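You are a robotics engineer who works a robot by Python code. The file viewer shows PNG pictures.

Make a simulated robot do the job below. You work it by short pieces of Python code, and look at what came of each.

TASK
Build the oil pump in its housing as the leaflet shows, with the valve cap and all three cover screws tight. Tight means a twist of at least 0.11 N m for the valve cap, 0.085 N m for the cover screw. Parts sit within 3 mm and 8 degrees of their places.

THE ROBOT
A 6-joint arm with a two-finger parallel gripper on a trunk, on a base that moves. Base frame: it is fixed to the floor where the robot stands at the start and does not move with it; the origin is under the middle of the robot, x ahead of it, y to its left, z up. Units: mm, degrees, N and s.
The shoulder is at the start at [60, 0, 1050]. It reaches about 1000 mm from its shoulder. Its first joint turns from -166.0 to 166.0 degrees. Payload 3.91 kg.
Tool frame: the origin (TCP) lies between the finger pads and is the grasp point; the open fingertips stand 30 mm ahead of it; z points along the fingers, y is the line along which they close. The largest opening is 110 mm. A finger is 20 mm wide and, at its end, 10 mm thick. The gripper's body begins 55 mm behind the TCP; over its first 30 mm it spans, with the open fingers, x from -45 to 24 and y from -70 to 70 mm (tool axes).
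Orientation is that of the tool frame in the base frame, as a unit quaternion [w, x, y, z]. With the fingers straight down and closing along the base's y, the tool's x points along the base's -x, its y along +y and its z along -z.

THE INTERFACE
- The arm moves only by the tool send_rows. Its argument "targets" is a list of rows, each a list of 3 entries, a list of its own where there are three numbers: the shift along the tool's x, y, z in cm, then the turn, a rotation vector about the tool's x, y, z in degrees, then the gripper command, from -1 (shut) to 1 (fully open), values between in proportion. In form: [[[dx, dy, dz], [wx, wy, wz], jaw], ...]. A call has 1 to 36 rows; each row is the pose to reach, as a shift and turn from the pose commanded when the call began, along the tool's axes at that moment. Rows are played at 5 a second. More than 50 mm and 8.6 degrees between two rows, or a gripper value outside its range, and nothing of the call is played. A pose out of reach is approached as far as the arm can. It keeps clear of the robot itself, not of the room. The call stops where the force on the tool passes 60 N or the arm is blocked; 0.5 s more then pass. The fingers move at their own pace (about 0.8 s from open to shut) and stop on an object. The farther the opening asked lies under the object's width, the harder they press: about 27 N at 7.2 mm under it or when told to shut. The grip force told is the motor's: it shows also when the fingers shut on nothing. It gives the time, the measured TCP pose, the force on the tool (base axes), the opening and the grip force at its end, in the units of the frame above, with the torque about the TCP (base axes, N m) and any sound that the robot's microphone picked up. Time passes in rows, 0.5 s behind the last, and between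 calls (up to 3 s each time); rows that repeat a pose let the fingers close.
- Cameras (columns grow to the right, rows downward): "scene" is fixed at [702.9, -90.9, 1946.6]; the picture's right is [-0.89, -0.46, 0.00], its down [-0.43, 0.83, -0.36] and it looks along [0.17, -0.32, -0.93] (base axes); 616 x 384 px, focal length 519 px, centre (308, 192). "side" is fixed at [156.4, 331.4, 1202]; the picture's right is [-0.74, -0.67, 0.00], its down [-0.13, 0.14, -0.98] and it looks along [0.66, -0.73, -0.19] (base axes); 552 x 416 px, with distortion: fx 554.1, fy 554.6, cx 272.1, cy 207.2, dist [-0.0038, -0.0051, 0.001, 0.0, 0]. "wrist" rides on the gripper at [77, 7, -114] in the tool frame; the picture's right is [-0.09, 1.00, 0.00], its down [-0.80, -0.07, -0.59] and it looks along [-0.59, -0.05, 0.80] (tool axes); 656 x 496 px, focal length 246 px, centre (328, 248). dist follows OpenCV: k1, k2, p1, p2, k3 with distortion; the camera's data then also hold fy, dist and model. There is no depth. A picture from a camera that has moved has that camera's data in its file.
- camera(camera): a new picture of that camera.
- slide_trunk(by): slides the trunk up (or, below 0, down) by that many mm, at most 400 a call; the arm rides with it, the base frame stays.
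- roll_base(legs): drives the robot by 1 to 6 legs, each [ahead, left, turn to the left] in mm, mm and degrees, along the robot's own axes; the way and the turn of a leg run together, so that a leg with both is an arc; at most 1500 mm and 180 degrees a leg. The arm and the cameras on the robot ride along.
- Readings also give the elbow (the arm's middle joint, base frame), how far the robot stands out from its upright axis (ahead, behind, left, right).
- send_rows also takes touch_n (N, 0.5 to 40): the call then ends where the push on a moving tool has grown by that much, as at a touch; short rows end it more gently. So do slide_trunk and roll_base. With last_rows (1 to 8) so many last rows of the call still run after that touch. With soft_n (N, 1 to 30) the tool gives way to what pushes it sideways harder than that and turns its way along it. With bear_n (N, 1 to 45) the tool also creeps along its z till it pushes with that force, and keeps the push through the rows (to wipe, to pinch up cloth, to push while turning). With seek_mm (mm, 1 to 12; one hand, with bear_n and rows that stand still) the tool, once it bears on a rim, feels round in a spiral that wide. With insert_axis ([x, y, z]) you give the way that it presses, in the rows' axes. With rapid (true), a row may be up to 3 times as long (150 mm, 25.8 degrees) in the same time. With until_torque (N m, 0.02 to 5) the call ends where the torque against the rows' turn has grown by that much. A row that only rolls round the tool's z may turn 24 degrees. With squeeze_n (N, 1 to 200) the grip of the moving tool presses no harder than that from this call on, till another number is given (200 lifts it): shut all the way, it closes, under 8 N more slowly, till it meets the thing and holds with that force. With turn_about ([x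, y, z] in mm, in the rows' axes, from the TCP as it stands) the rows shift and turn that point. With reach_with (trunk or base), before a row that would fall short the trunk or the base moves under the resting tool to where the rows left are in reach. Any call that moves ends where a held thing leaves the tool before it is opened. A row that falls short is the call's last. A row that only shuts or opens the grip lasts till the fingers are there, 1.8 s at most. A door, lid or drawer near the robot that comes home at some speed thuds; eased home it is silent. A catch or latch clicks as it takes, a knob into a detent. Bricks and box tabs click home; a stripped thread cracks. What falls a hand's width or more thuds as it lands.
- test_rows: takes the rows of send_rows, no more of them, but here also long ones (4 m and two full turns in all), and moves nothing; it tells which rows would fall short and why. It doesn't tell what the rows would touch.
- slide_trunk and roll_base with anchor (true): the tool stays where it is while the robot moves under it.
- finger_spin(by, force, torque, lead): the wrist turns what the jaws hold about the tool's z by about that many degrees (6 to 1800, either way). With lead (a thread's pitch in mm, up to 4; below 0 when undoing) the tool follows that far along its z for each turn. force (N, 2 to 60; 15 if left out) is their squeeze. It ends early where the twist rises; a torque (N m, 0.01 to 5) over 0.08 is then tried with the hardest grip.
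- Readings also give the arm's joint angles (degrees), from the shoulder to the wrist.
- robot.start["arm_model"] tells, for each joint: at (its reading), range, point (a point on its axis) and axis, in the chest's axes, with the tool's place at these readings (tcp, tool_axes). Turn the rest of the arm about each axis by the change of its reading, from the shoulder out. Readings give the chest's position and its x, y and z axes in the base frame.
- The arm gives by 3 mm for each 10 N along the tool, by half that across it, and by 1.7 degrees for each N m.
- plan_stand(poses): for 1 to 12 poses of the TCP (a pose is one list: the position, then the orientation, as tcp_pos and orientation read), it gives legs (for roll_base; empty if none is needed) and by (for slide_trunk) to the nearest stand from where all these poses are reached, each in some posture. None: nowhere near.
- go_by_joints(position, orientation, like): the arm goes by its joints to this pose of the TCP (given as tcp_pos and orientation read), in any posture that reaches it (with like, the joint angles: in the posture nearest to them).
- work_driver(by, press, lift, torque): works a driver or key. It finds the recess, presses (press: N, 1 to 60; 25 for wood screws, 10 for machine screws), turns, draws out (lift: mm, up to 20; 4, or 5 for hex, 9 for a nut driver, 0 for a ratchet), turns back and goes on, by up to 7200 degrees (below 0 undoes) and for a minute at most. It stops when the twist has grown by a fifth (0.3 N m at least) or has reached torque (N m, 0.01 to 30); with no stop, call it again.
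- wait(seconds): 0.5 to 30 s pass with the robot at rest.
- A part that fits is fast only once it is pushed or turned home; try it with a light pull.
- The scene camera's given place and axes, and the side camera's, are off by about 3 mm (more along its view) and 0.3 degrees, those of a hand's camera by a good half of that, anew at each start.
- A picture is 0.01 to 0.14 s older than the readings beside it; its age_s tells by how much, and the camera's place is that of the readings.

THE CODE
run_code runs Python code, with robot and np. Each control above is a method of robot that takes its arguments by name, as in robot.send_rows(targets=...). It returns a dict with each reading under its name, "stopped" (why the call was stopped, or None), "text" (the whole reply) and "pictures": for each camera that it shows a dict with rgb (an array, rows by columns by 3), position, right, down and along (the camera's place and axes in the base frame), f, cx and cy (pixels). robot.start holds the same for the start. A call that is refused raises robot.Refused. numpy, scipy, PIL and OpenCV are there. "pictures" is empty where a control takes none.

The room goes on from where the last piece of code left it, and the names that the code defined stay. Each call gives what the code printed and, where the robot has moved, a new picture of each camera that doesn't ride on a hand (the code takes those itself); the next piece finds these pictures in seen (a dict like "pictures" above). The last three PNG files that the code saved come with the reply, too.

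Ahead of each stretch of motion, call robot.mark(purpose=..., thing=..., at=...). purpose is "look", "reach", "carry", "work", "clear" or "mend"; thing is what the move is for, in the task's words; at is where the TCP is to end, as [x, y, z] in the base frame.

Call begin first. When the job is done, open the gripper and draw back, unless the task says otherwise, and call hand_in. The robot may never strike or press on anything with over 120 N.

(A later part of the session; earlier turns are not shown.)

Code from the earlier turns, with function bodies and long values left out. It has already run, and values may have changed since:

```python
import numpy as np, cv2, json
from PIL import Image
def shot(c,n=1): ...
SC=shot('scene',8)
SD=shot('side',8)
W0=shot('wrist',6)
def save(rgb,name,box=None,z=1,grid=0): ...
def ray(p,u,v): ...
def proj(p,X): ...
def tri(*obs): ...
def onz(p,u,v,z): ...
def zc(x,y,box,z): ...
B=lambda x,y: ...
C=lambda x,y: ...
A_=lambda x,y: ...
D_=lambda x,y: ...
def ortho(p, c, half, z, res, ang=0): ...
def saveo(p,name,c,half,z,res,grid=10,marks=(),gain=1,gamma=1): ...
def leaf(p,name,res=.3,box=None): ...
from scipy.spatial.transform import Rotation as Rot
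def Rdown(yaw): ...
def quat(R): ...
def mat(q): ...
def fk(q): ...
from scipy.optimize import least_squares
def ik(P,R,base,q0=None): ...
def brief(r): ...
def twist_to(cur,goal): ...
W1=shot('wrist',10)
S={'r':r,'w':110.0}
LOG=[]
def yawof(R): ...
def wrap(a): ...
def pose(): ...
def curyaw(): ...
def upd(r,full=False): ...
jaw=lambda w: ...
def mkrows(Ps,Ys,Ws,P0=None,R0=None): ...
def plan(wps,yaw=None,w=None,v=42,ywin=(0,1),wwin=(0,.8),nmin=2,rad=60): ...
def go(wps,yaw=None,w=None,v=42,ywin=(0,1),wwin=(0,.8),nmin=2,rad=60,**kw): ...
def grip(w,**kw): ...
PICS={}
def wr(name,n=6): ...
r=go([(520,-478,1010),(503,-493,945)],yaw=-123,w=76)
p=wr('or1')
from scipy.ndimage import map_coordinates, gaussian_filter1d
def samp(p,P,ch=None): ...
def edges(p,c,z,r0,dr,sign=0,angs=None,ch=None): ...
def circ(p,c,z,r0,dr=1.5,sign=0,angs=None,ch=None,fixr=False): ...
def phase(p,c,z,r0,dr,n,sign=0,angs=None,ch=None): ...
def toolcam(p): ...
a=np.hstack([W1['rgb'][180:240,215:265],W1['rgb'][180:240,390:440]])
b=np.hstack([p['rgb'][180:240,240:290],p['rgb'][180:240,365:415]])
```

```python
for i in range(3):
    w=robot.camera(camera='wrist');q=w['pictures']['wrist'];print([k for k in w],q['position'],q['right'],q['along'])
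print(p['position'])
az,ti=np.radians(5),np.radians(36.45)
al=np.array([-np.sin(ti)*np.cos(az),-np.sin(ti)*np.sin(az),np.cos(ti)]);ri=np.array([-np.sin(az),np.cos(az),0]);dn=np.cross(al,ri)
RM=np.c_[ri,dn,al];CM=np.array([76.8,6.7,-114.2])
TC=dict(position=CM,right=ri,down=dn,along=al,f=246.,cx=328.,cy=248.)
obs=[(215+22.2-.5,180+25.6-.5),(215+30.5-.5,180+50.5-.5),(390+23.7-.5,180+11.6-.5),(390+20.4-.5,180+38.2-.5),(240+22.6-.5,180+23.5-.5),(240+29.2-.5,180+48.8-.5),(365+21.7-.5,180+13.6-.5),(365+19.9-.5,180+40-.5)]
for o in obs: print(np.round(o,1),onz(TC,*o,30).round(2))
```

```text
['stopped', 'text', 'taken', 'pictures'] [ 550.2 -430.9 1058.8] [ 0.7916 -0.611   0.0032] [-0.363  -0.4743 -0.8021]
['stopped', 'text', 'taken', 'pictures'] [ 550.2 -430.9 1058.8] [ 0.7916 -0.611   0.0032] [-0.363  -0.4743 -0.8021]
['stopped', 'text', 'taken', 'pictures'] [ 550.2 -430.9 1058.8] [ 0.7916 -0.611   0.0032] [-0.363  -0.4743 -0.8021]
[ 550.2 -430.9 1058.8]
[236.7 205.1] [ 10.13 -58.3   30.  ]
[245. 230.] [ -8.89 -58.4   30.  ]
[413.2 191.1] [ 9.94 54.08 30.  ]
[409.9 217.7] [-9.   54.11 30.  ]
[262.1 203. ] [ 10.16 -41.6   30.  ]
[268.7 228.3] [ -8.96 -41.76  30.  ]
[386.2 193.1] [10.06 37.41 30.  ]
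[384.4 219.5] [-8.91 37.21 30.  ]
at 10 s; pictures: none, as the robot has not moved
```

```python
PICS['SC']=SC;PICS['SD']=SD
OBS={}   # (pic, feature) -> (uv, sigma_px)
def ob(pic,name,c,z,r0,dr=1.5,sign=1,sg=.15,cal=True,**kw):
    q=cam(pic) if cal else PICS[pic];x=circ(q,c,z,r0,dr,sign,**kw);OBS[pic,name]=(proj(q,[x[0],x[1],z]),sg);FE.setdefault(name,np.array([x[0],x[1],z]));print(pic,name,x);return x
FE={};MOUNT=np.zeros(6);DP={}
def rawtool(p):
    R=np.c_[p['right'],p['down'],p['along']]@RM.T;R=Rot.from_matrix(R).as_matrix();return p['position']-R@CM,R
def mk(p,pos,Rc):
    q=dict(p);q['position']=pos;q['right'],q['down'],q['along']=Rc.T;return q
rv=lambda v:Rot.from_rotvec(v,degrees=True).as_matrix()
def tool(name,d=None):
    p=PICS[name];d=DP.get(name,np.zeros(6)) if d is None else d
    if 'rt' not in p:p['rt']=rawtool(p)
    P,R=p['rt'];return P+d[:3],rv(d[3:])@R
def cam(name,m=None,d=None):
    p=PICS[name];m=MOUNT if m is None else m;d=DP.get(name,np.zeros(6)) if d is None else d
    if name in('SC','SD'): return mk(p,p['position']+d[:3],rv(d[3:])@np.c_[p['right'],p['down'],p['along']])
    P,R=tool(name,d);return mk(p,P+R@(CM+m[:3]),R@rv(m[3:])@RM)
def tcam(name=None,m=None):
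    m=MOUNT if m is None else m;return mk(PICS[name] if name else TC,CM+m[:3],rv(m[3:])@RM)
FING=[(obs[i],sx,sy*w/2) for i,(sx,sy,w) in enumerate([(1,-1,110),(-1,-1,110),(1,1,110),(-1,1,110),(1,-1,77.2),(-1,-1,77.2),(1,1,77.2),(-1,1,77.2)])]
SAMEZ=[]
def ba(show=True):
    global MOUNT
    pics=sorted({k[0] for k in OBS});fs=sorted({k[1] for k in OBS})
    x0=np.r_[MOUNT,9.3,29.5,0,np.concatenate([DP.get(n,np.zeros(6)) for n in pics]),np.concatenate([FE[f] for f in fs])]
    by={n:[k for k in OBS if k[0]==n] for n in pics}
    def un(x): return x[:6],x[6:9],dict(zip(pics,x[9:9+6*len(pics)].reshape(-1,6))),dict(zip(fs,x[9+6*len(pics):].reshape(-1,3)))
    def f(x):
        m,g,D,F=un(x);o=[m[:3]/2,m[3:]/.2,(g-[9.3,29.6,0])/[1,.4,.15]];t=tcam(None,m)
        o+=[(proj(t,[sx*g[0],y+np.sign(y)*g[2],g[1]])-uv)/.35 for uv,sx,y in FING]
        for n in pics:
            o.append(D[n]/([3,3,4,.3,.3,.3] if n in('SC','SD') else [1,1,.4,.08,.08,.15] if n=='W0' else [.35,.35,.35,.08,.08,.08]));q=cam(n,m,D[n])
            o.append(((proj(q,[F[k[1]] for k in by[n]])-[OBS[k][0] for k in by[n]])/np.array([OBS[k][1] for k in by[n]])[:,None]).ravel())
        for grp in SAMEZ:
            z=np.array([F[k][2] for k in grp if k in F]);o.append((z-z.mean())/.05)
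        o.append(np.concatenate([F[k]-FE[k] for k in fs])/50)
        return np.concatenate(o)
    s=least_squares(f,x0,loss='soft_l1',f_scale=2.);m,g,D,F=un(s.x);MOUNT=m.copy();DP.update(D);FE.update(F)
    sd=np.sqrt(np.diag(np.linalg.inv(s.jac.T@s.jac)));ms,gs,Ds,Fs=un(sd)
    print('cost',round(s.cost,1),'mount',m.round(2),ms.round(2),g.round(2))
    if show:
        for n in pics:print(' ',n,D[n].round(2))
        for k in fs:print(' ',k,F[k].round(2),Fs[k].round(2))
CH={'c_s1':(613,-490.7),'c_d1':(576.3,-501),'c_s2':(567.2,-538),'c_d2':(604.5,-565.7),'c_s3':(631.2,-554)}
for pic,off in [('or1',(0,0)),('W0',(-1.8,-1.7)),('SC',(-1,2))]:
    sg=.1 if pic=='or1' else .2
    for k,c in CH.items(): ob(pic,k,np.add(c,off),865.5,3.2,2.5,sg=sg)
    ob(pic,'c_dot',np.add((632.8,-519.5),off),865.5,4.3,2.5,sg=sg)
    ob(pic,'or',np.add((504.2,-493.2),off),870,28,2.5,-1,sg=.1)
for k,c in {'h1':(1066.5,-381),'h2':(1109,-432),'h3':(1043.7,-443)}.items():
    ob('W1',k,c,891,2.7,2);ob('SC',k,np.add(c,(-3.3,3.8)),891,2.7,2,sg=.2)
ob('W1','vb',onz(W1,522,172,917)[:2],917,6,3);ob('SC','vb',(1011.2,-393.7),917,6,3)
for k,o in [('c_dot',C(657,229)),('vb',D_(532,546)),('h1',D_(336,625)),('or',C(967,326)),('c_s1',C(663,262)),('c_d1',C(772,279)),('c_s2',C(847,258))]: OBS['SD',k]=(np.array(o[1:]),.35)
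SAMEZ=[list(CH)+['c_dot'],['h1','h2','h3']]
ba()
print(circ(cam('or1'),FE['or'],FE['or'][2],28,2,-1),tool('or1')[0])
```

```text
or1 c_s1 [ 612.98 -490.73    3.25    0.05]
or1 c_d1 [ 576.41 -501.14    3.11    0.05]
or1 c_s2 [ 567.09 -538.09    3.08    0.05]
or1 c_d2 [ 604.45 -565.93    3.1     0.05]
or1 c_s3 [ 631.21 -554.23    3.08    0.1 ]
or1 c_dot [ 632.82 -519.61    4.29    0.05]
or1 or [ 504.21 -493.16   28.09    0.05]
W0 c_s1 [ 610.37 -492.47    2.61    0.1 ]
W0 c_d1 [ 574.11 -502.85    2.51    0.1 ]
W0 c_s2 [ 564.63 -539.33    2.52    0.09]
W0 c_d2 [ 601.33 -566.47    2.46    0.11]
W0 c_s3 [ 627.98 -555.23    2.7     0.1 ]
W0 c_dot [ 629.79 -521.39    3.5     0.11]
W0 or [ 502.45 -494.82   28.09    0.24]
SC c_s1 [ 611.91 -488.71    2.73    0.14]
SC c_d1 [ 575.55 -499.22    2.66    0.15]
SC c_s2 [ 566.02 -535.94    2.68    0.15]
SC c_d2 [ 603.16 -563.42    2.6     0.1 ]
SC c_s3 [ 629.83 -551.6     2.82    0.11]
SC c_dot [ 631.23 -517.62    4.      0.13]
SC or [ 503.51 -491.28   28.01    0.15]
W1 h1 [1066.44 -381.18    2.49    0.11]
SC h1 [1063.44 -377.54    2.48    0.1 ]
W1 h2 [1109.19 -432.21    2.72    0.15]
SC h2 [1105.38 -427.91    2.64    0.1 ]
W1 h3 [1043.97 -443.35    2.62    0.22]
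SC h3 [1041.   -439.36    2.53    0.09]
W1 vb [1013.07 -396.32    5.86    0.14]
SC vb [1011.12 -393.22    5.91    0.16]
cost 6.9 mount [-2.13  2.58  2.33  0.21  0.03  0.03] [0.44 0.3  0.61 0.09 0.13 0.08] [ 9.31 29.49  0.1 ]
  SC [-0.23 -1.25 -1.81 -0.15 -0.09 -0.  ]
  SD [ 0.79 -0.88 -0.71 -0.01 -0.   -0.09]
  W0 [-0.38 -0.22  0.11 -0.04  0.    0.06]
  W1 [ 0.03  0.03 -0.    0.01  0.    0.01]
  or1 [ 0.    0.03 -0.06  0.    0.   -0.03]
  c_d1 [ 576.73 -503.57  863.81] [0.39 0.51 0.92]
  c_d2 [ 604.49 -567.92  863.81] [0.45 0.65 0.92]
  c_dot [ 632.75 -521.93  863.81] [0.46 0.58 0.92]
  c_s1 [ 613.11 -493.22  863.81] [0.42 0.52 0.92]
  c_s2 [ 567.4  -540.3   863.81] [0.41 0.57 0.92]
  c_s3 [ 631.08 -556.28  863.81] [0.48 0.64 0.92]
  h1 [1064.71 -381.58  890.75] [1.55 1.3  2.29]
  h2 [1106.86 -432.    890.75] [1.77 1.55 2.29]
  h3 [1042.4  -443.23  890.75] [1.43 1.55 2.29]
  or [ 504.81 -495.66  868.2 ] [0.41 0.48 0.87]
  vb [1012.66 -397.53  915.37] [1.28 1.34 2.16]
[ 504.8  -495.66   27.99    0.05] [ 503.12601295 -492.47877971  944.83825976]
at 10 s; pictures: none, as the robot has not moved
```

```python
def pose():
    if S.get('pr') is not S['r']:
        S['pose']=rawtool(robot.camera(camera='wrist')['pictures']['wrist']);S['pr']=S['r']
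    return S['pose'][0].copy(),S['pose'][1].copy()
def upd(r):
    S['r']=r;LOG.append({k:v for k,v in r.items() if k!='pictures'})
    std={'text','time_s','tcp_pos','orientation','contact_force','ft_torque','grip_width','finger_force','joint angles','elbow','trunk travel left (down, up)','robot x, y, heading','stands out','chest position','chest axes','pictures',"joints allow a turn about the tool's z of"}
    P,R=pose();LOG[-1]['P']=P;LOG[-1]['R']=R
    print('t',r['time_s'],'tcp',r['tcp_pos'],'P',P.round(2),'yaw %.2f'%curyaw(),'tilt',np.degrees(R[:2,2]).round(2),'F',r['contact_force'],'T',r['ft_torque'],'w',r['grip_width'],'ff',r['finger_force'],'q7',r['joint angles'][6],{k:v for k,v in r.items() if k not in std and v is not None})
    return r
def wr(name,n=6):
    p=shot('wrist',n);p['r']=LOG[-1];PICS[name]=p;return cam(name)
robot.mark(purpose='reach',thing='outer rotor',at=[504.8,-495.7,891.7])
r=go([(504.8,-495.7,915),(504.8,-495.7,891.7)],yaw=-123,w=68,v=20)
p=wr('or2');ob('or2','or',FE['or'],868.2,28,2,-1,sg=.1)
for k in list(CH)+['c_dot']: ob('or2',k,FE[k],863.8,3.2,2.5,sg=.1)
save(p['rgb'],'a.png',(228,140,428,290),6,20)
q=shot('side',4);save(q['rgb'],'b.png',(410,270,510,345),10,10)
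```

```text
t 12.4 tcp [505.2, -496.4, 893.0] P [ 504.45 -494.87  892.3 ] yaw -123.18 tilt [-0.11  0.37] F [-0.7, 0.2, -0.8] T [-0.03, -0.02, 0.0] w 68.1 ff 0.0 q7 -1.8 {}
or2 or [ 504.   -494.74   27.83    0.05]
or2 c_s1 [ 611.65 -492.21    3.28    0.05]
or2 c_d1 [ 575.49 -502.52    3.2     0.05]
or2 c_s2 [ 566.25 -538.9     3.15    0.05]
or2 c_d2 [ 603.02 -566.2     3.09    0.06]
or2 c_s3 [ 629.47 -554.79    3.19    0.1 ]
or2 c_dot [ 631.15 -520.76    4.32    0.05]
at 12 s; pictures: scene, side, a.png, b.png
```

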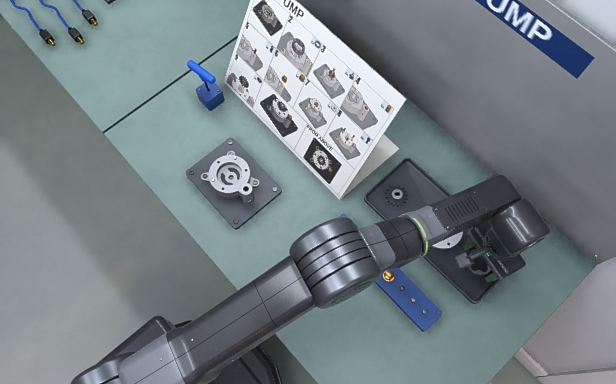

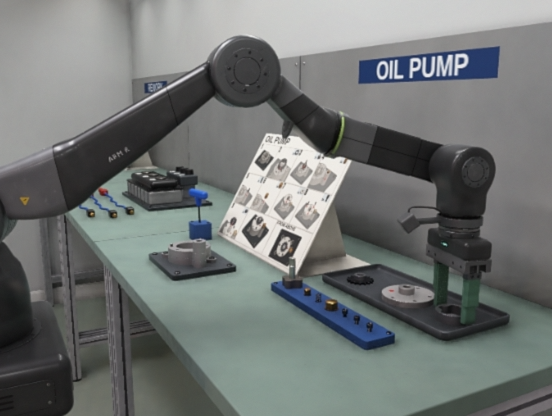

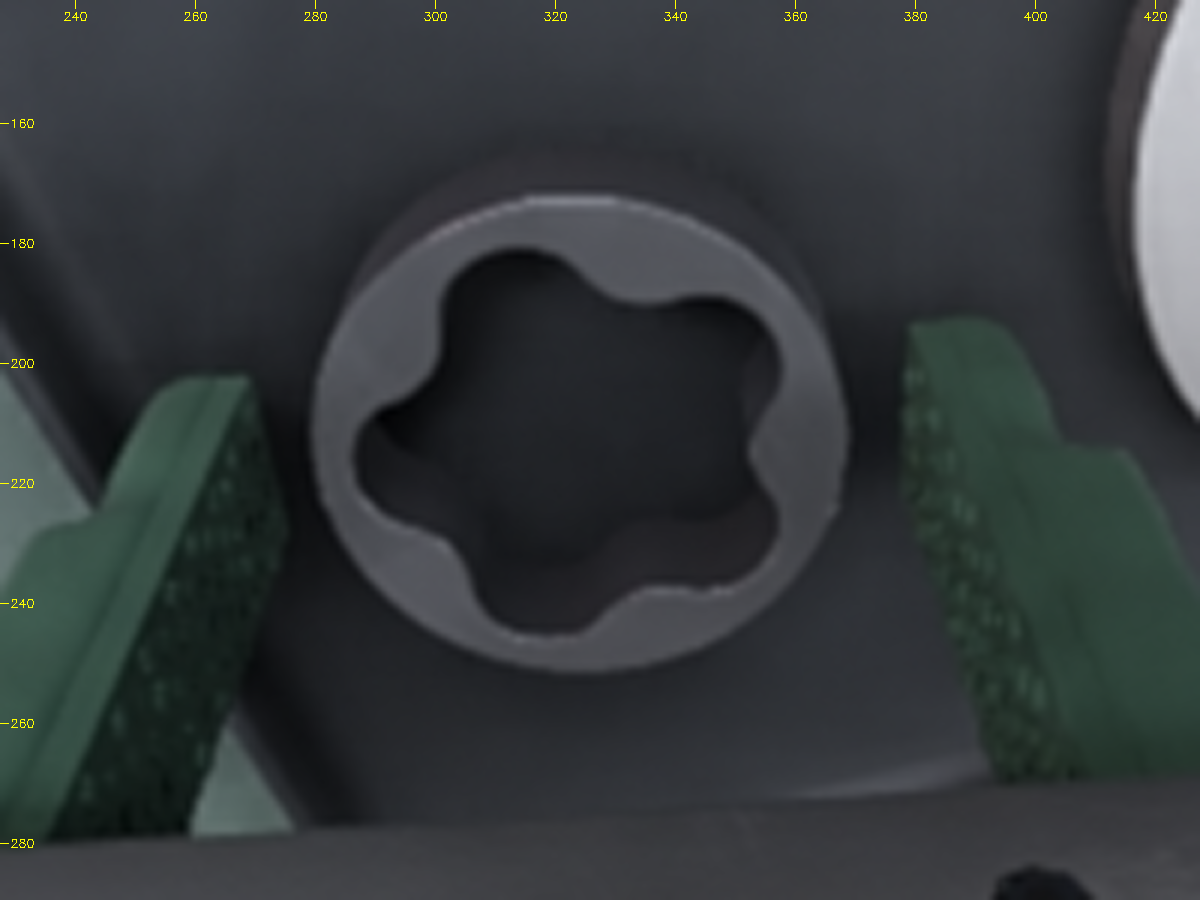

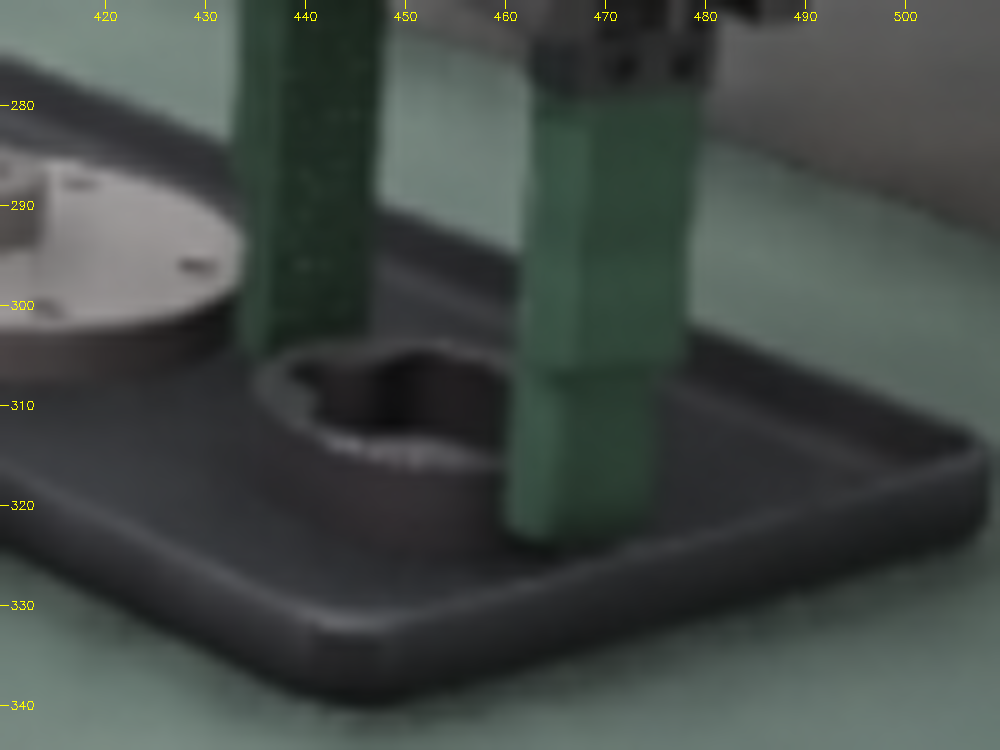

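```python
print(rawtool(PICS['or2']),mat(S['r']['orientation']),S['r']['chest position'],S['r']['chest axes'])
p=wr('or2b');print(rawtool(PICS['or2b']))
print(circ(p,FE['or'],868.2,28,2,-1))
rr=S['r'];pp,RR=fk(rr['joint angles']);Rc=np.array(rr['chest axes']).T;print(Rc@pp+rr['chest position'],Rc@RR)
ba()
def intool(name,X):
    P,R=tool(name);return R.T@(np.array(X)-P)
print(intool('or2',FE['or']))
```

```text
(array([ 504.44724664, -494.86686007,  892.29741024]), array([[ 0.547257  ,  0.83696248, -0.00188938],
       [ 0.83695293, -0.54723604,  0.00652052],
       [ 0.0044235 , -0.00514972, -0.99997696]])) [[ 0.54729011  0.83694296 -0.00014386]
 [ 0.83693497 -0.54728411  0.00446762]
 [ 0.00366041 -0.00256548 -0.99999001]] [993.6, 111.4, 1050.1] [[-0.3562, -0.9344, -0.002], [0.9344, -0.3562, 0.0007], [-0.0014, -0.0016, 1.0]]
(array([ 504.44724664, -494.86686007,  892.29741024]), array([[ 0.547257  ,  0.83696248, -0.00188938],
       [ 0.83695293, -0.54723604,  0.00652052],
       [ 0.0044235 , -0.00514972, -0.99997696]]))
[ 503.99 -494.74   27.83    0.05]
[ 505.85897414 -496.69937455  893.74843491] [[ 0.54648503  0.83745902 -0.00060192]
 [ 0.83745353 -0.54647546  0.0045316 ]
 [ 0.00346414 -0.00301929 -0.99999175]]
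cost 12.7 mount [-2.22  2.61  2.27  0.21  0.06  0.05] [0.43 0.29 0.61 0.08 0.12 0.08] [ 9.31 29.5   0.1 ]
  SC [-0.25 -1.34 -1.   -0.12 -0.09 -0.05]
  SD [ 0.23 -0.51 -0.6   0.03 -0.01 -0.1 ]
  W0 [-0.58  0.05  0.06 -0.01  0.02  0.07]
  W1 [ 0.01  0.05 -0.03  0.02  0.01  0.01]
  or1 [-0.46  0.25 -0.39  0.06  0.04 -0.04]
  or2 [ 0.57 -0.29  0.39 -0.06 -0.03 -0.01]
  c_d1 [ 576.27 -503.41  863.13] [0.37 0.43 0.85]
  c_d2 [ 604.01 -567.74  863.12] [0.42 0.56 0.85]
  c_dot [ 632.38 -521.84  863.13] [0.43 0.5  0.85]
  c_s1 [ 612.73 -493.05  863.12] [0.4  0.44 0.85]
  c_s2 [ 566.92 -540.12  863.12] [0.39 0.49 0.85]
  c_s3 [ 630.68 -556.19  863.13] [0.45 0.56 0.85]
  h1 [1064.91 -381.72  890.24] [1.51 1.27 2.27]
  h2 [1107.05 -432.19  890.25] [1.73 1.51 2.27]
  h3 [1042.52 -443.39  890.24] [1.39 1.51 2.27]
  or [ 504.3  -495.39  867.75] [0.39 0.39 0.8 ]
  vb [1012.78 -397.65  914.9 ] [1.25 1.31 2.14]
[-0.6865222  -0.37143252 24.9413575 ]
at 12 s; pictures: none, as the robot has not moved
```

```python
def fuse(r,pic,pred=None):
    Pc,Rc=rawtool(pic);Pt,Rt=np.array(r['tcp_pos']),mat(r['orientation'])
    pp,RR=fk(r['joint angles']);Rh=np.array(r['chest axes']).T;Rf=Rh@RR
    Ps=[Pc,Pt];ws=[1,1.3];Rs=[Rc,Rt,Rf];wr_=[1,1,1]
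    if pred is not None and np.linalg.norm(pred[0]-(Pc+Pt)/2)<1.8:
        Ps.append(pred[0]);ws.append(pred[2]);Rs.append(pred[1]);wr_.append(pred[2])
    return np.average(Ps,0,ws),Rot.from_matrix(Rs).mean(wr_).as_matrix(),Pc,Rh@pp+r['chest position']
def pose(): return S['pose'][0].copy(),S['pose'][1].copy()
def upd(r,pred=None):
    S['r']=r;LOG.append({k:v for k,v in r.items() if k!='pictures'})
    std={'text','time_s','tcp_pos','orientation','contact_force','ft_torque','grip_width','finger_force','joint angles','elbow','trunk travel left (down, up)','robot x, y, heading','stands out','chest position','chest axes','pictures',"joints allow a turn about the tool's z of"}
    P,R,Pc,Pf=fuse(r,robot.camera(camera='wrist')['pictures']['wrist'],pred);S['pose']=(P,R);LOG[-1]['P']=P;LOG[-1]['R']=R
    print('t',r['time_s'],'P',P.round(2),'(tcp',(r['tcp_pos']-P).round(1),'cam',(Pc-P).round(1),'fk',(Pf-P).round(1),') yaw %.2f'%curyaw(),'tilt',np.degrees(R[:2,2]).round(2),'F',r['contact_force'],'T',r['ft_torque'],'w',r['grip_width'],'ff',r['finger_force'],'q7',r['joint angles'][6],{k:v for k,v in r.items() if k not in std and v is not None})
    return r
def send(rows,**kw):
    P0,R0=pose();r=robot.send_rows(targets=rows,**kw);S['w']=(rows[-1][2]+1)*55
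    d=np.array(rows[-1][0])*10;pred=None
    if r['stopped'] is None and not ({'bear_n','soft_n','touch_n','until_torque'}&set(kw)):
        L=np.linalg.norm(d)+np.linalg.norm(rows[-1][1]);pred=(P0+R0@d,R0@rv(rows[-1][1]),2.5/(1+(L/50)**2))
    return upd(r,pred)
def go(wps,yaw=None,w=None,v=42,ywin=(0,1),wwin=(0,.8),nmin=2,rad=60,hold=0,**kw):
    if np.ndim(wps)==1: wps=[wps]
    Ps,Ys,Ws=plan(wps,yaw,w,v,ywin,wwin,nmin,rad);rows=mkrows(Ps,Ys,Ws);rows+=rows[-1:]*hold
    assert len(rows)<=36,len(rows)
    return send(rows,**kw)
def grip(w,**kw): return send([[[0,0,0],[0,0,0],jaw(w)]],**kw)
def wr(name,n=6):
    p=shot('wrist',n);p['r']=LOG[-1];p['rt']=pose();PICS[name]=p;DP.pop(name,None);return cam(name)
for n in ['W0','W1','or1','or2']: PICS[n]['rt']=fuse(PICS[n]['r'],PICS[n])[:2]
S['pose']=PICS['or2']['rt'];ba(False)
r=grip(0,squeeze_n=22)
if 50<r['grip_width']<57:
    robot.mark(purpose='carry',thing='outer rotor',at=[1071.5,-419,923])
    P,R=pose()
    r=go([(P[0],P[1],975),(800,-425,1010),(1071.5,-419,1000),(1071.5,-419,962)],yaw=-108,ywin=(.1,.9),rad=80)
    p=wr('or3');save(p['rgb'],'a.png',(208,100,448,290),5,20)
    saveo(p,'b.png',(1060,-415),(62,55),890.5,.12,10)
```

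```text
cost 9.4 mount [-2.05  2.56  2.28  0.19  0.01  0.04] [0.42 0.29 0.62 0.08 0.12 0.08] [ 9.32 29.5   0.12]
t 13.3 P [ 504.96 -496.05  892.77] (tcp [ 0.2 -0.6  0.1] cam [-0.1  0.   0. ] fk [ 1.  -0.5  0.8] ) yaw -123.17 tilt [0.01 0.34] F [1.0, 0.3, -0.1] T [-0.01, 0.04, 0.01] w 55.8 ff 21.6 q7 -1.8 {'mean force': [-0.34, 0.39, 0.3]}
t 14.8 P [ 567.76 -481.79  980.48] (tcp [ 0.   0.1 -0.1] cam [-0.1 -0.1  0.1] fk [ 0.1 -0.3  1.2] ) yaw -121.38 tilt [0.03 0.19] F [0.1, -0.3, 0.1] T [0.0, -0.04, -0.03] w 31.6 ff 0.0 q7 0.0 {'stopped': 'stopped in row 5: the held thing left the tool; the commanded pose is now the measured one', 'stopped in row 5': 'the held thing left the tool; the commanded pose is now the measured one'}
at 16 s; pictures: scene, side, a.png, b.png
```

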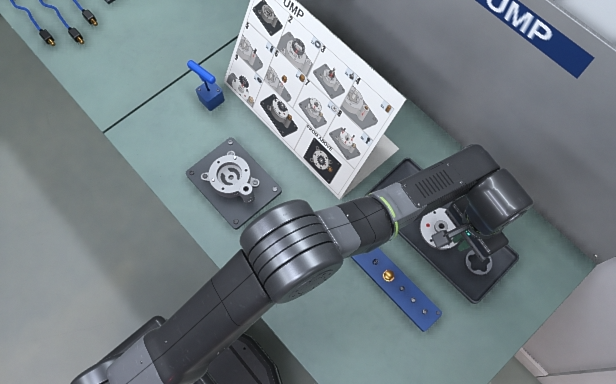

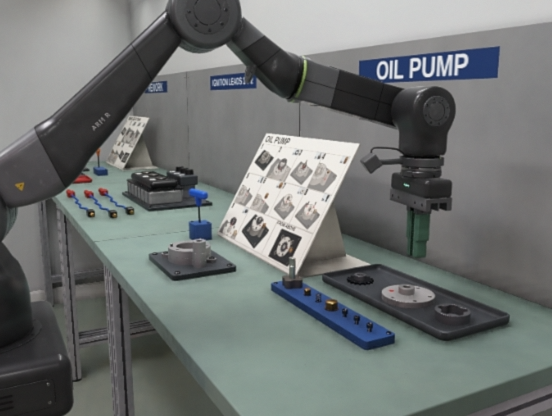

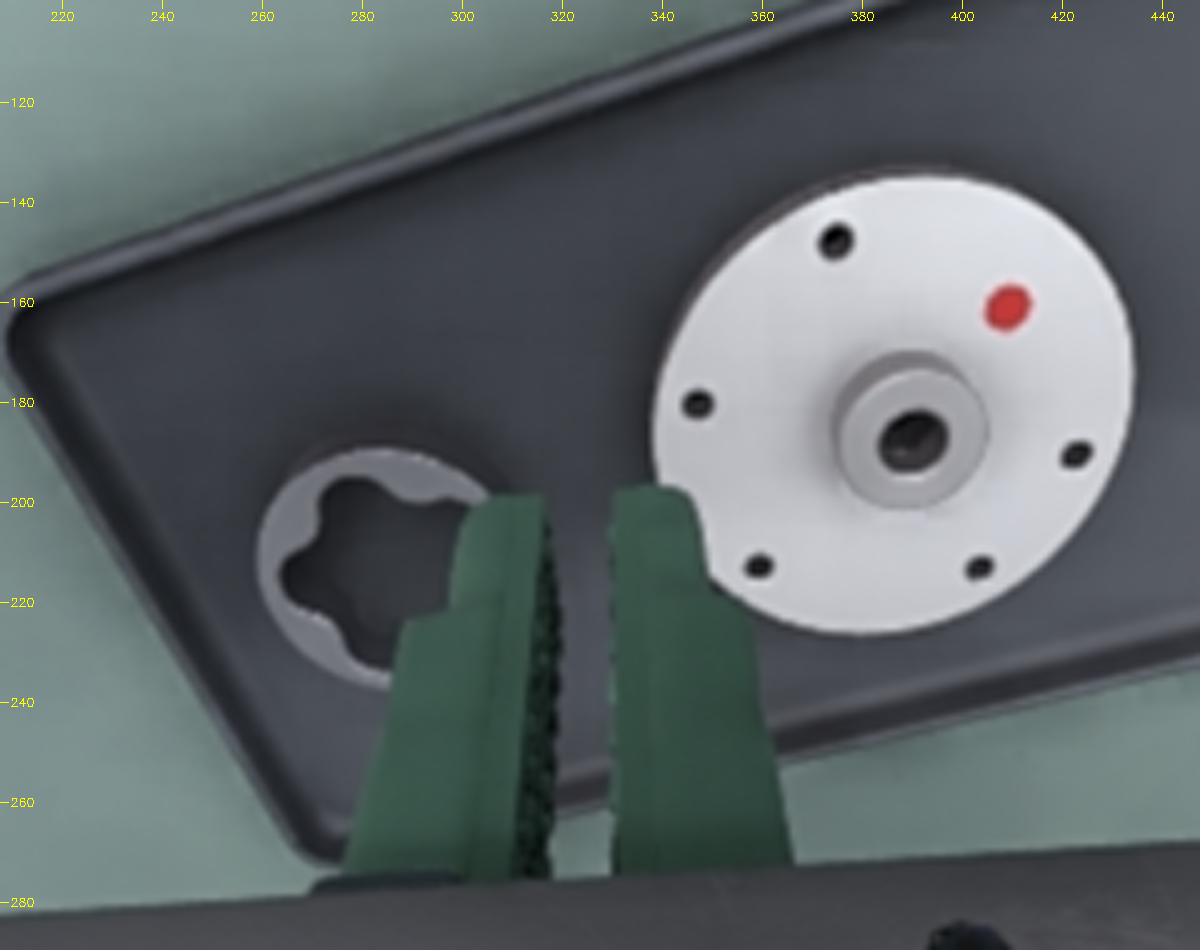

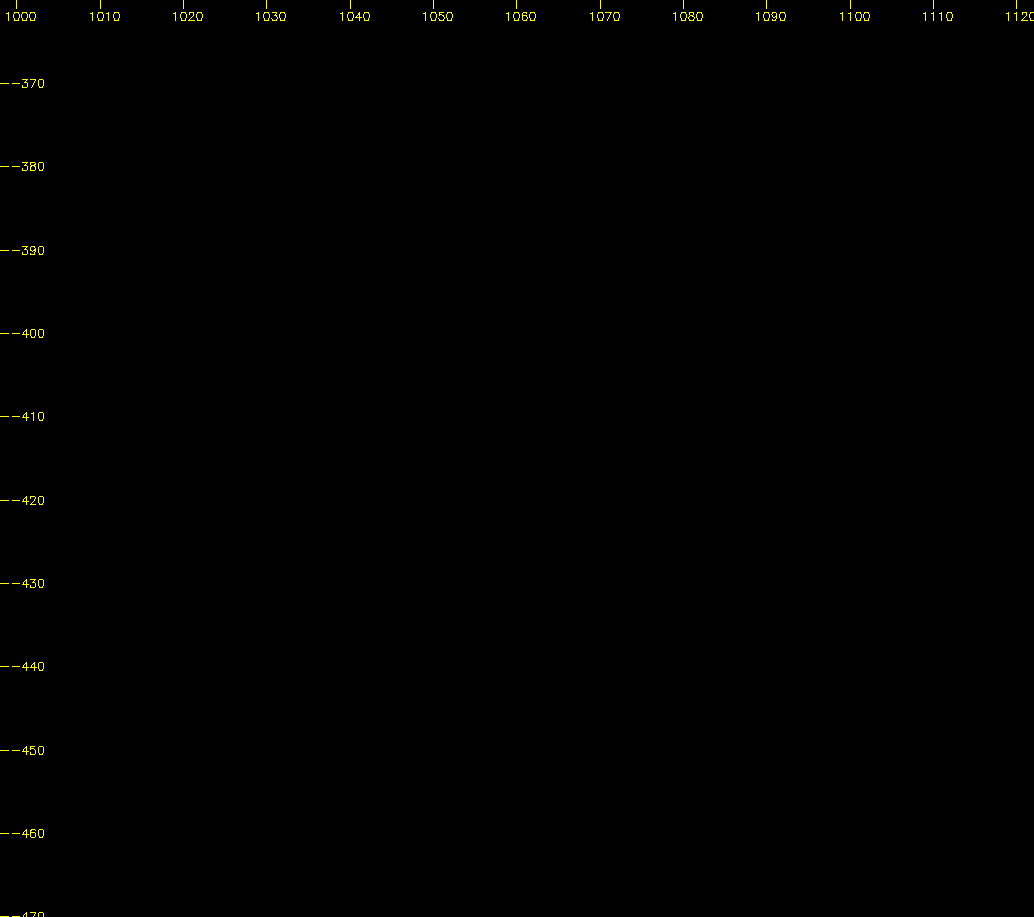

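```python
print(r['text'])
p=wr('or3')
q=shot('scene',6)
c=circ(q,(504,-493),870,28,3,-1);print(c,phase(q,c,870,21,5,5,1))
for k in list(CH)+['c_dot']: ob('or3',k,FE[k],863.5,3.2,2.5,sg=.1)
ba()
p=cam('or3');z=FE['or'][2]
c=circ(p,FE['or'],z,28,3,-1,angs=range(20,220,3));print(c,phase(p,c,z,21,5,5,1,angs=np.arange(20,220,2)))
a=saveo(p,None,(503,-492),(40,40),z,.12,10);b=saveo(q,None,(503,-492),(40,40),870,.12,10)
save(np.hstack([a,b]),'b.png')
save(p['rgb'],'a.png',(270,180,380,280),10,10)
```

```text
time_s: 14.8
tcp_pos: [567.8, -481.7, 980.4]
orientation: [-0.001, 0.872, 0.49, 0.001]
contact_force: [0.1, -0.3, 0.1]
ft_torque: [0.0, -0.04, -0.03]
grip_width: 31.6
finger_force: 0.0
joint angles: [10.5, 57.1, 0.0, 47.3, -0.1, 75.7, 0.0]
elbow: [800.7, -226.9, 1328.5]
joints allow a turn about the tool's z of: [170.0, -170.0]
trunk travel left (down, up): [-465.0, 75.0]
robot x, y, heading: [996.8, 113.9, -111.1]
stands out: [764.0, 280.0, 280.0, 280.0]
chest position: [993.6, 111.4, 1050.1]
chest axes: [[-0.3563, -0.9344, -0.002], [0.9344, -0.3563, 0.0007], [-0.0014, -0.0017, 1.0]]
stopped in row 5: the held thing left the tool; the commanded pose is now the measured one
[ 504.62 -491.3    27.91    0.2 ] [ 504.63 -491.46    2.38   21.12    3.08   -0.2     0.29]
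or3 c_s1 [ 612.79 -493.66    3.03    0.05]
or3 c_d1 [ 576.36 -503.99    2.91    0.1 ]
or3 c_s2 [ 567.24 -540.57    2.79    0.05]
or3 c_d2 [ 604.09 -568.13    2.8     0.05]
or3 c_s3 [ 630.71 -556.55    2.87    0.05]
or3 c_dot [ 632.29 -522.32    4.1     0.05]
cost 11.7 mount [-2.04  2.66  2.3   0.22  0.    0.06] [0.4  0.27 0.62 0.08 0.11 0.08] [ 9.32 29.49  0.12]
  SC [-0.28 -1.28 -2.12 -0.16 -0.07  0.01]
  SD [ 0.6  -0.83 -0.88 -0.02  0.03 -0.09]
  W0 [-0.66 -0.38  0.05 -0.01  0.03  0.02]
  W1 [ 0.02 -0.01  0.01 -0.    0.    0.  ]
  or1 [-0.45 -0.21 -0.15  0.02  0.04 -0.01]
  or2 [ 0.37  0.04 -0.08 -0.02  0.01 -0.02]
  or3 [ 0.11  0.26  0.2   0.   -0.02 -0.  ]
  c_d1 [ 576.47 -503.81  863.41] [0.3  0.38 0.82]
  c_d2 [ 604.17 -568.06  863.4 ] [0.35 0.51 0.82]
  c_dot [ 632.46 -522.2   863.42] [0.35 0.44 0.82]
  c_s1 [ 612.86 -493.47  863.4 ] [0.31 0.39 0.82]
  c_s2 [ 567.16 -540.48  863.4 ] [0.32 0.43 0.82]
  c_s3 [ 630.79 -556.51  863.41] [0.36 0.5  0.82]
  h1 [1064.62 -381.75  890.01] [1.46 1.25 2.21]
  h2 [1106.73 -432.18  890.01] [1.67 1.49 2.21]
  h3 [1042.26 -443.39  890.01] [1.34 1.49 2.21]
  or [ 504.55 -495.92  867.72] [0.34 0.35 0.78]
  vb [1012.53 -397.67  914.66] [1.21 1.29 2.08]
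[ 505.92 -495.84   28.14    0.1 ] [ 505.81 -495.64    2.2    20.89    3.03   -0.29    0.11]
at 16 s; pictures: b.png, a.png
```

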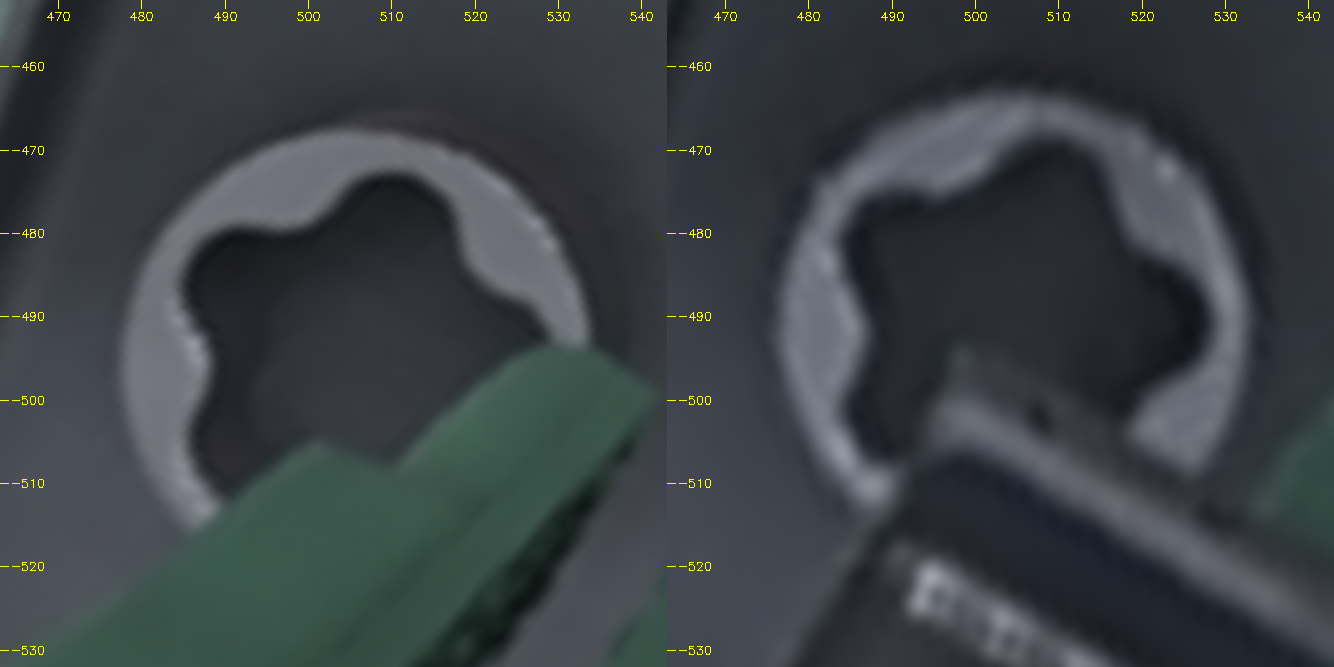

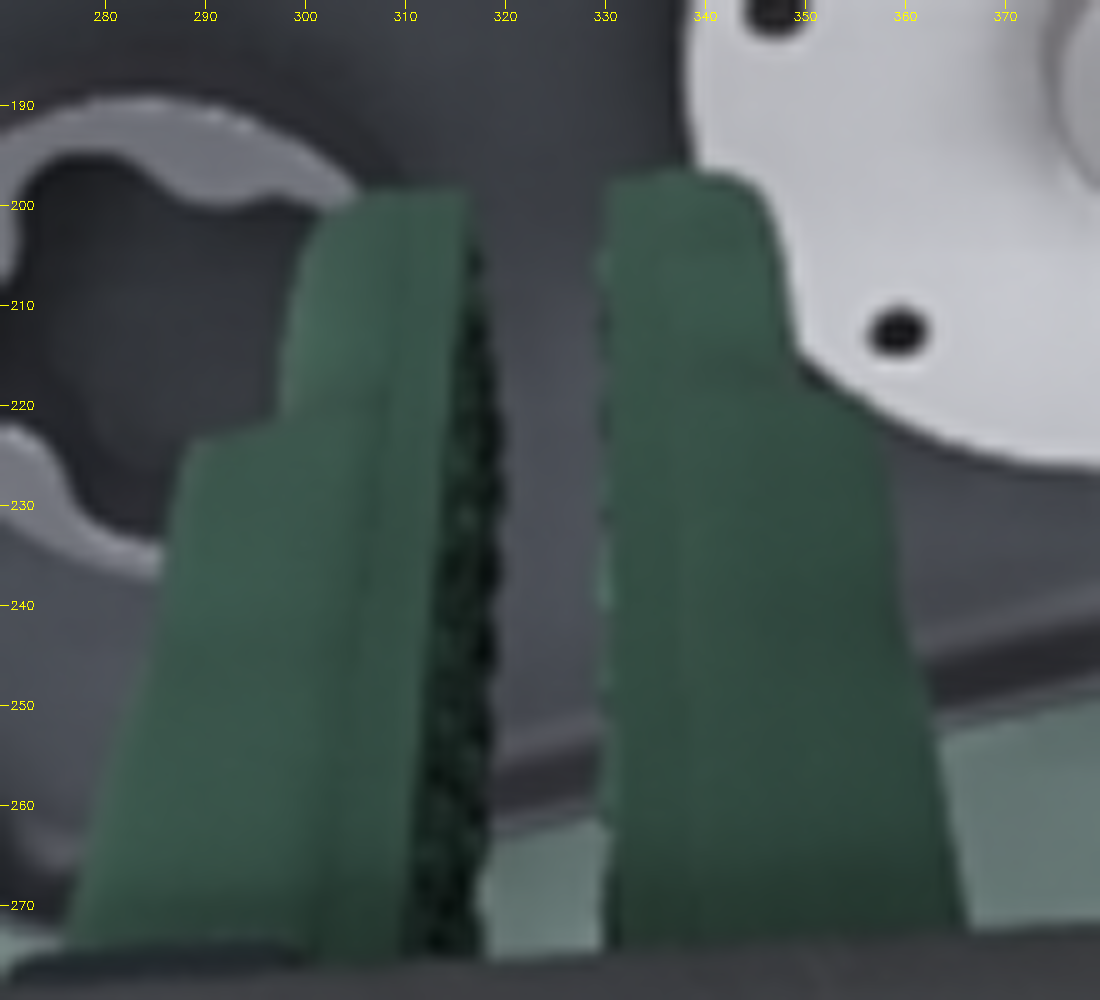

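```python
P,R=tool('or2');sd=cam('SD')
for X in [(10,-44,30),(10,-34,30),(-10,-44,30),(10,34,30),(10,44,30)]: print(X,proj(sd,P+R@np.array(X)).round(1))
for z in (867.7,851.7):
    a=np.radians(np.arange(0,360,2));uv=proj(sd,np.c_[504.55+28*np.cos(a),-495.9+28*np.sin(a),np.full(len(a),z)]);print(z,uv.min(0).round(1),uv.max(0).round(1))
q=shot('side',6);P,R=tool('or3')
def over(p,name,box,z,pts,grid=10,gamma=1):
    save(255*(np.clip(p['rgb'],0,255)/255)**gamma,name,box,z,grid);a=np.array(Image.open(name))
    for X in pts:
        u,v=proj(p,X);cv2.circle(a,(int(((u-box[0]+.5)*z-.5)*16),int(((v-box[1]+.5)*z-.5)*16)),24,(255,0,0),-1,cv2.LINE_AA,4)
    Image.fromarray(a).save(name)
def side(n=6):
    q=dict(cam('SD'));q['rgb']=shot('side',n)['rgb'];return q
def scene(n=6):
    q=dict(cam('SC'));q['rgb']=shot('scene',n)['rgb'];return q
over(side(),'a.png',(370,190,490,335),7,[P+R@np.array([x,y,z]) for x in(-10,10) for y in (-14,-4,4,14) for z in (30,0)])
save(shot('wrist',2)['rgb'],'b.png',(270,180,380,280),6,10)
```

```text
(10, -44, 30) [462.3 323.6]
(10, -34, 30) [458.5 321.1]
(-10, -44, 30) [473.6 322.3]
(10, 34, 30) [435.1 305.8]
(10, 44, 30) [431.9 303.8]
867.7 [434.5 303.4] [470.9 316.4]
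851.7 [434.  312.5] [470.2 326. ]
at 16 s; pictures: a.png, b.png
```

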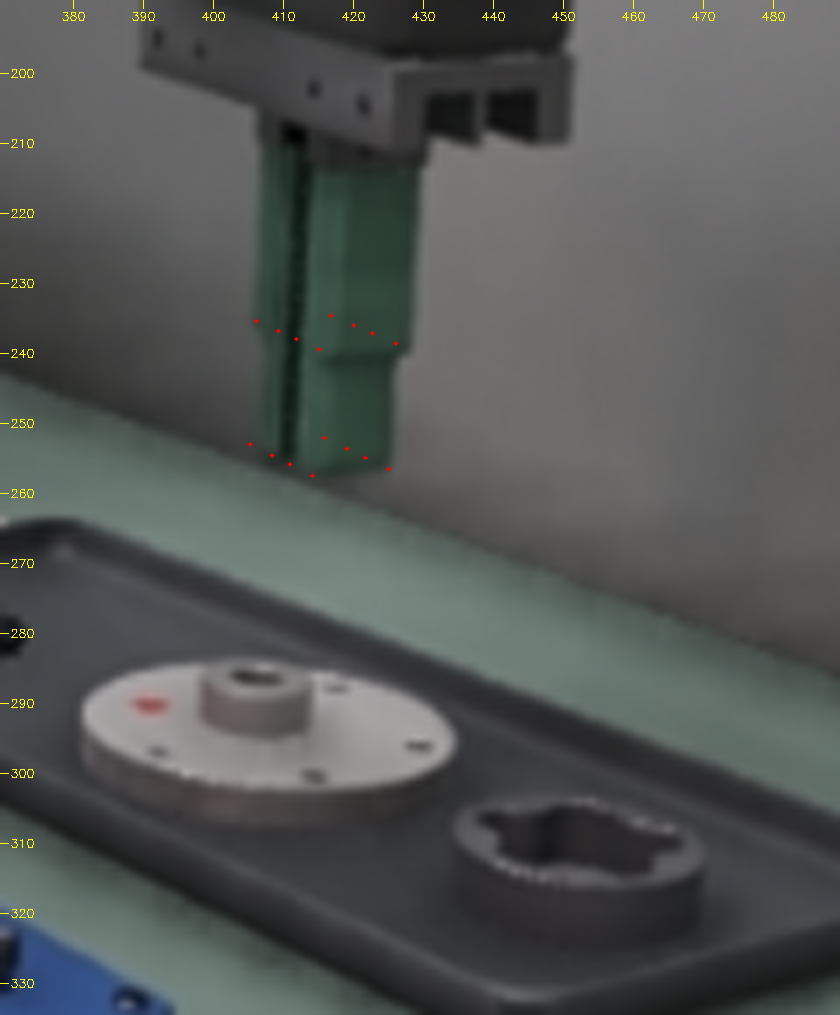

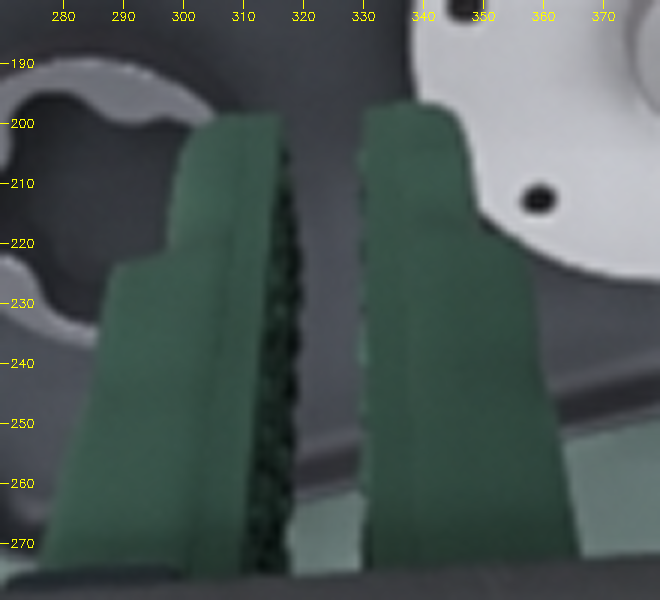

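```python
robot.mark(purpose='mend',thing='outer rotor',at=[505.8,-495.8,887.5])
S['w']=20
r=go([(505.8,-495.8,940),(505.8,-495.8,887.3)],yaw=-123,w=68,v=25,wwin=(0,.25),squeeze_n=200)
p=wr('or4');c=circ(p,(505.8,-495.8),867.7,28,2,-1);print(c,intool('or4',[c[0],c[1],867.7]))
r=send([[[0,0,0],[0,0,0],jaw(54)],[[0,0,0],[0,0,0],-1]])
p=wr('or5');save(p['rgb'],'a.png',(228,140,428,290),6,20)
robot.mark(purpose='carry',thing='outer rotor',at=[1071.5,-419,921])
P,R=pose();r=go(P+[0,0,20],v=8)
p=wr('or6');save(p['rgb'],'b.png',(228,140,428,290),6,20)
save(side()['rgb'],'c.png',(410,260,510,345),10,10)
```

```text
t 17.6 P [ 506.4  -495.89  886.51] (tcp [-0.1  0.3 -0.2] cam [ 0.4 -0.4 -0. ] fk [ 0.1 -0.1  2. ] ) yaw -123.15 tilt [ 0.16 -0.1 ] F [0.0, -0.1, -0.7] T [0.02, -0.01, 0.04] w 68.2 ff 0.0 q7 -1.9 {}
[ 506.02 -495.82   27.92    0.05] [-0.14453804 -0.41890908 18.80978307]
t 19.1 P [ 506.23 -495.6   886.92] (tcp [-0.2  0.3  0.7] cam [-0.1  0.4  0.2] fk [-0.1 -0.4  1.7] ) yaw -123.14 tilt [ 0.17 -0.02] F [1.1, 0.3, 0.4] T [-0.07, 0.03, 0.0] w 55.1 ff 27.4 q7 -2.0 {'mean force': [0.0, 0.19, 0.16]}
t 20.3 P [ 506.07 -495.4   907.16] (tcp [-0.5 -0.4  0.5] cam [ 0.3  1.  -0.2] fk [ 0.5 -0.8  1.5] ) yaw -123.17 tilt [-0.12 -0.06] F [0.4, -0.4, -0.7] T [0.04, 0.01, 0.01] w 55.1 ff 26.5 q7 -1.8 {}
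at 20 s; pictures: scene, side, a.png, b.png, c.png
```

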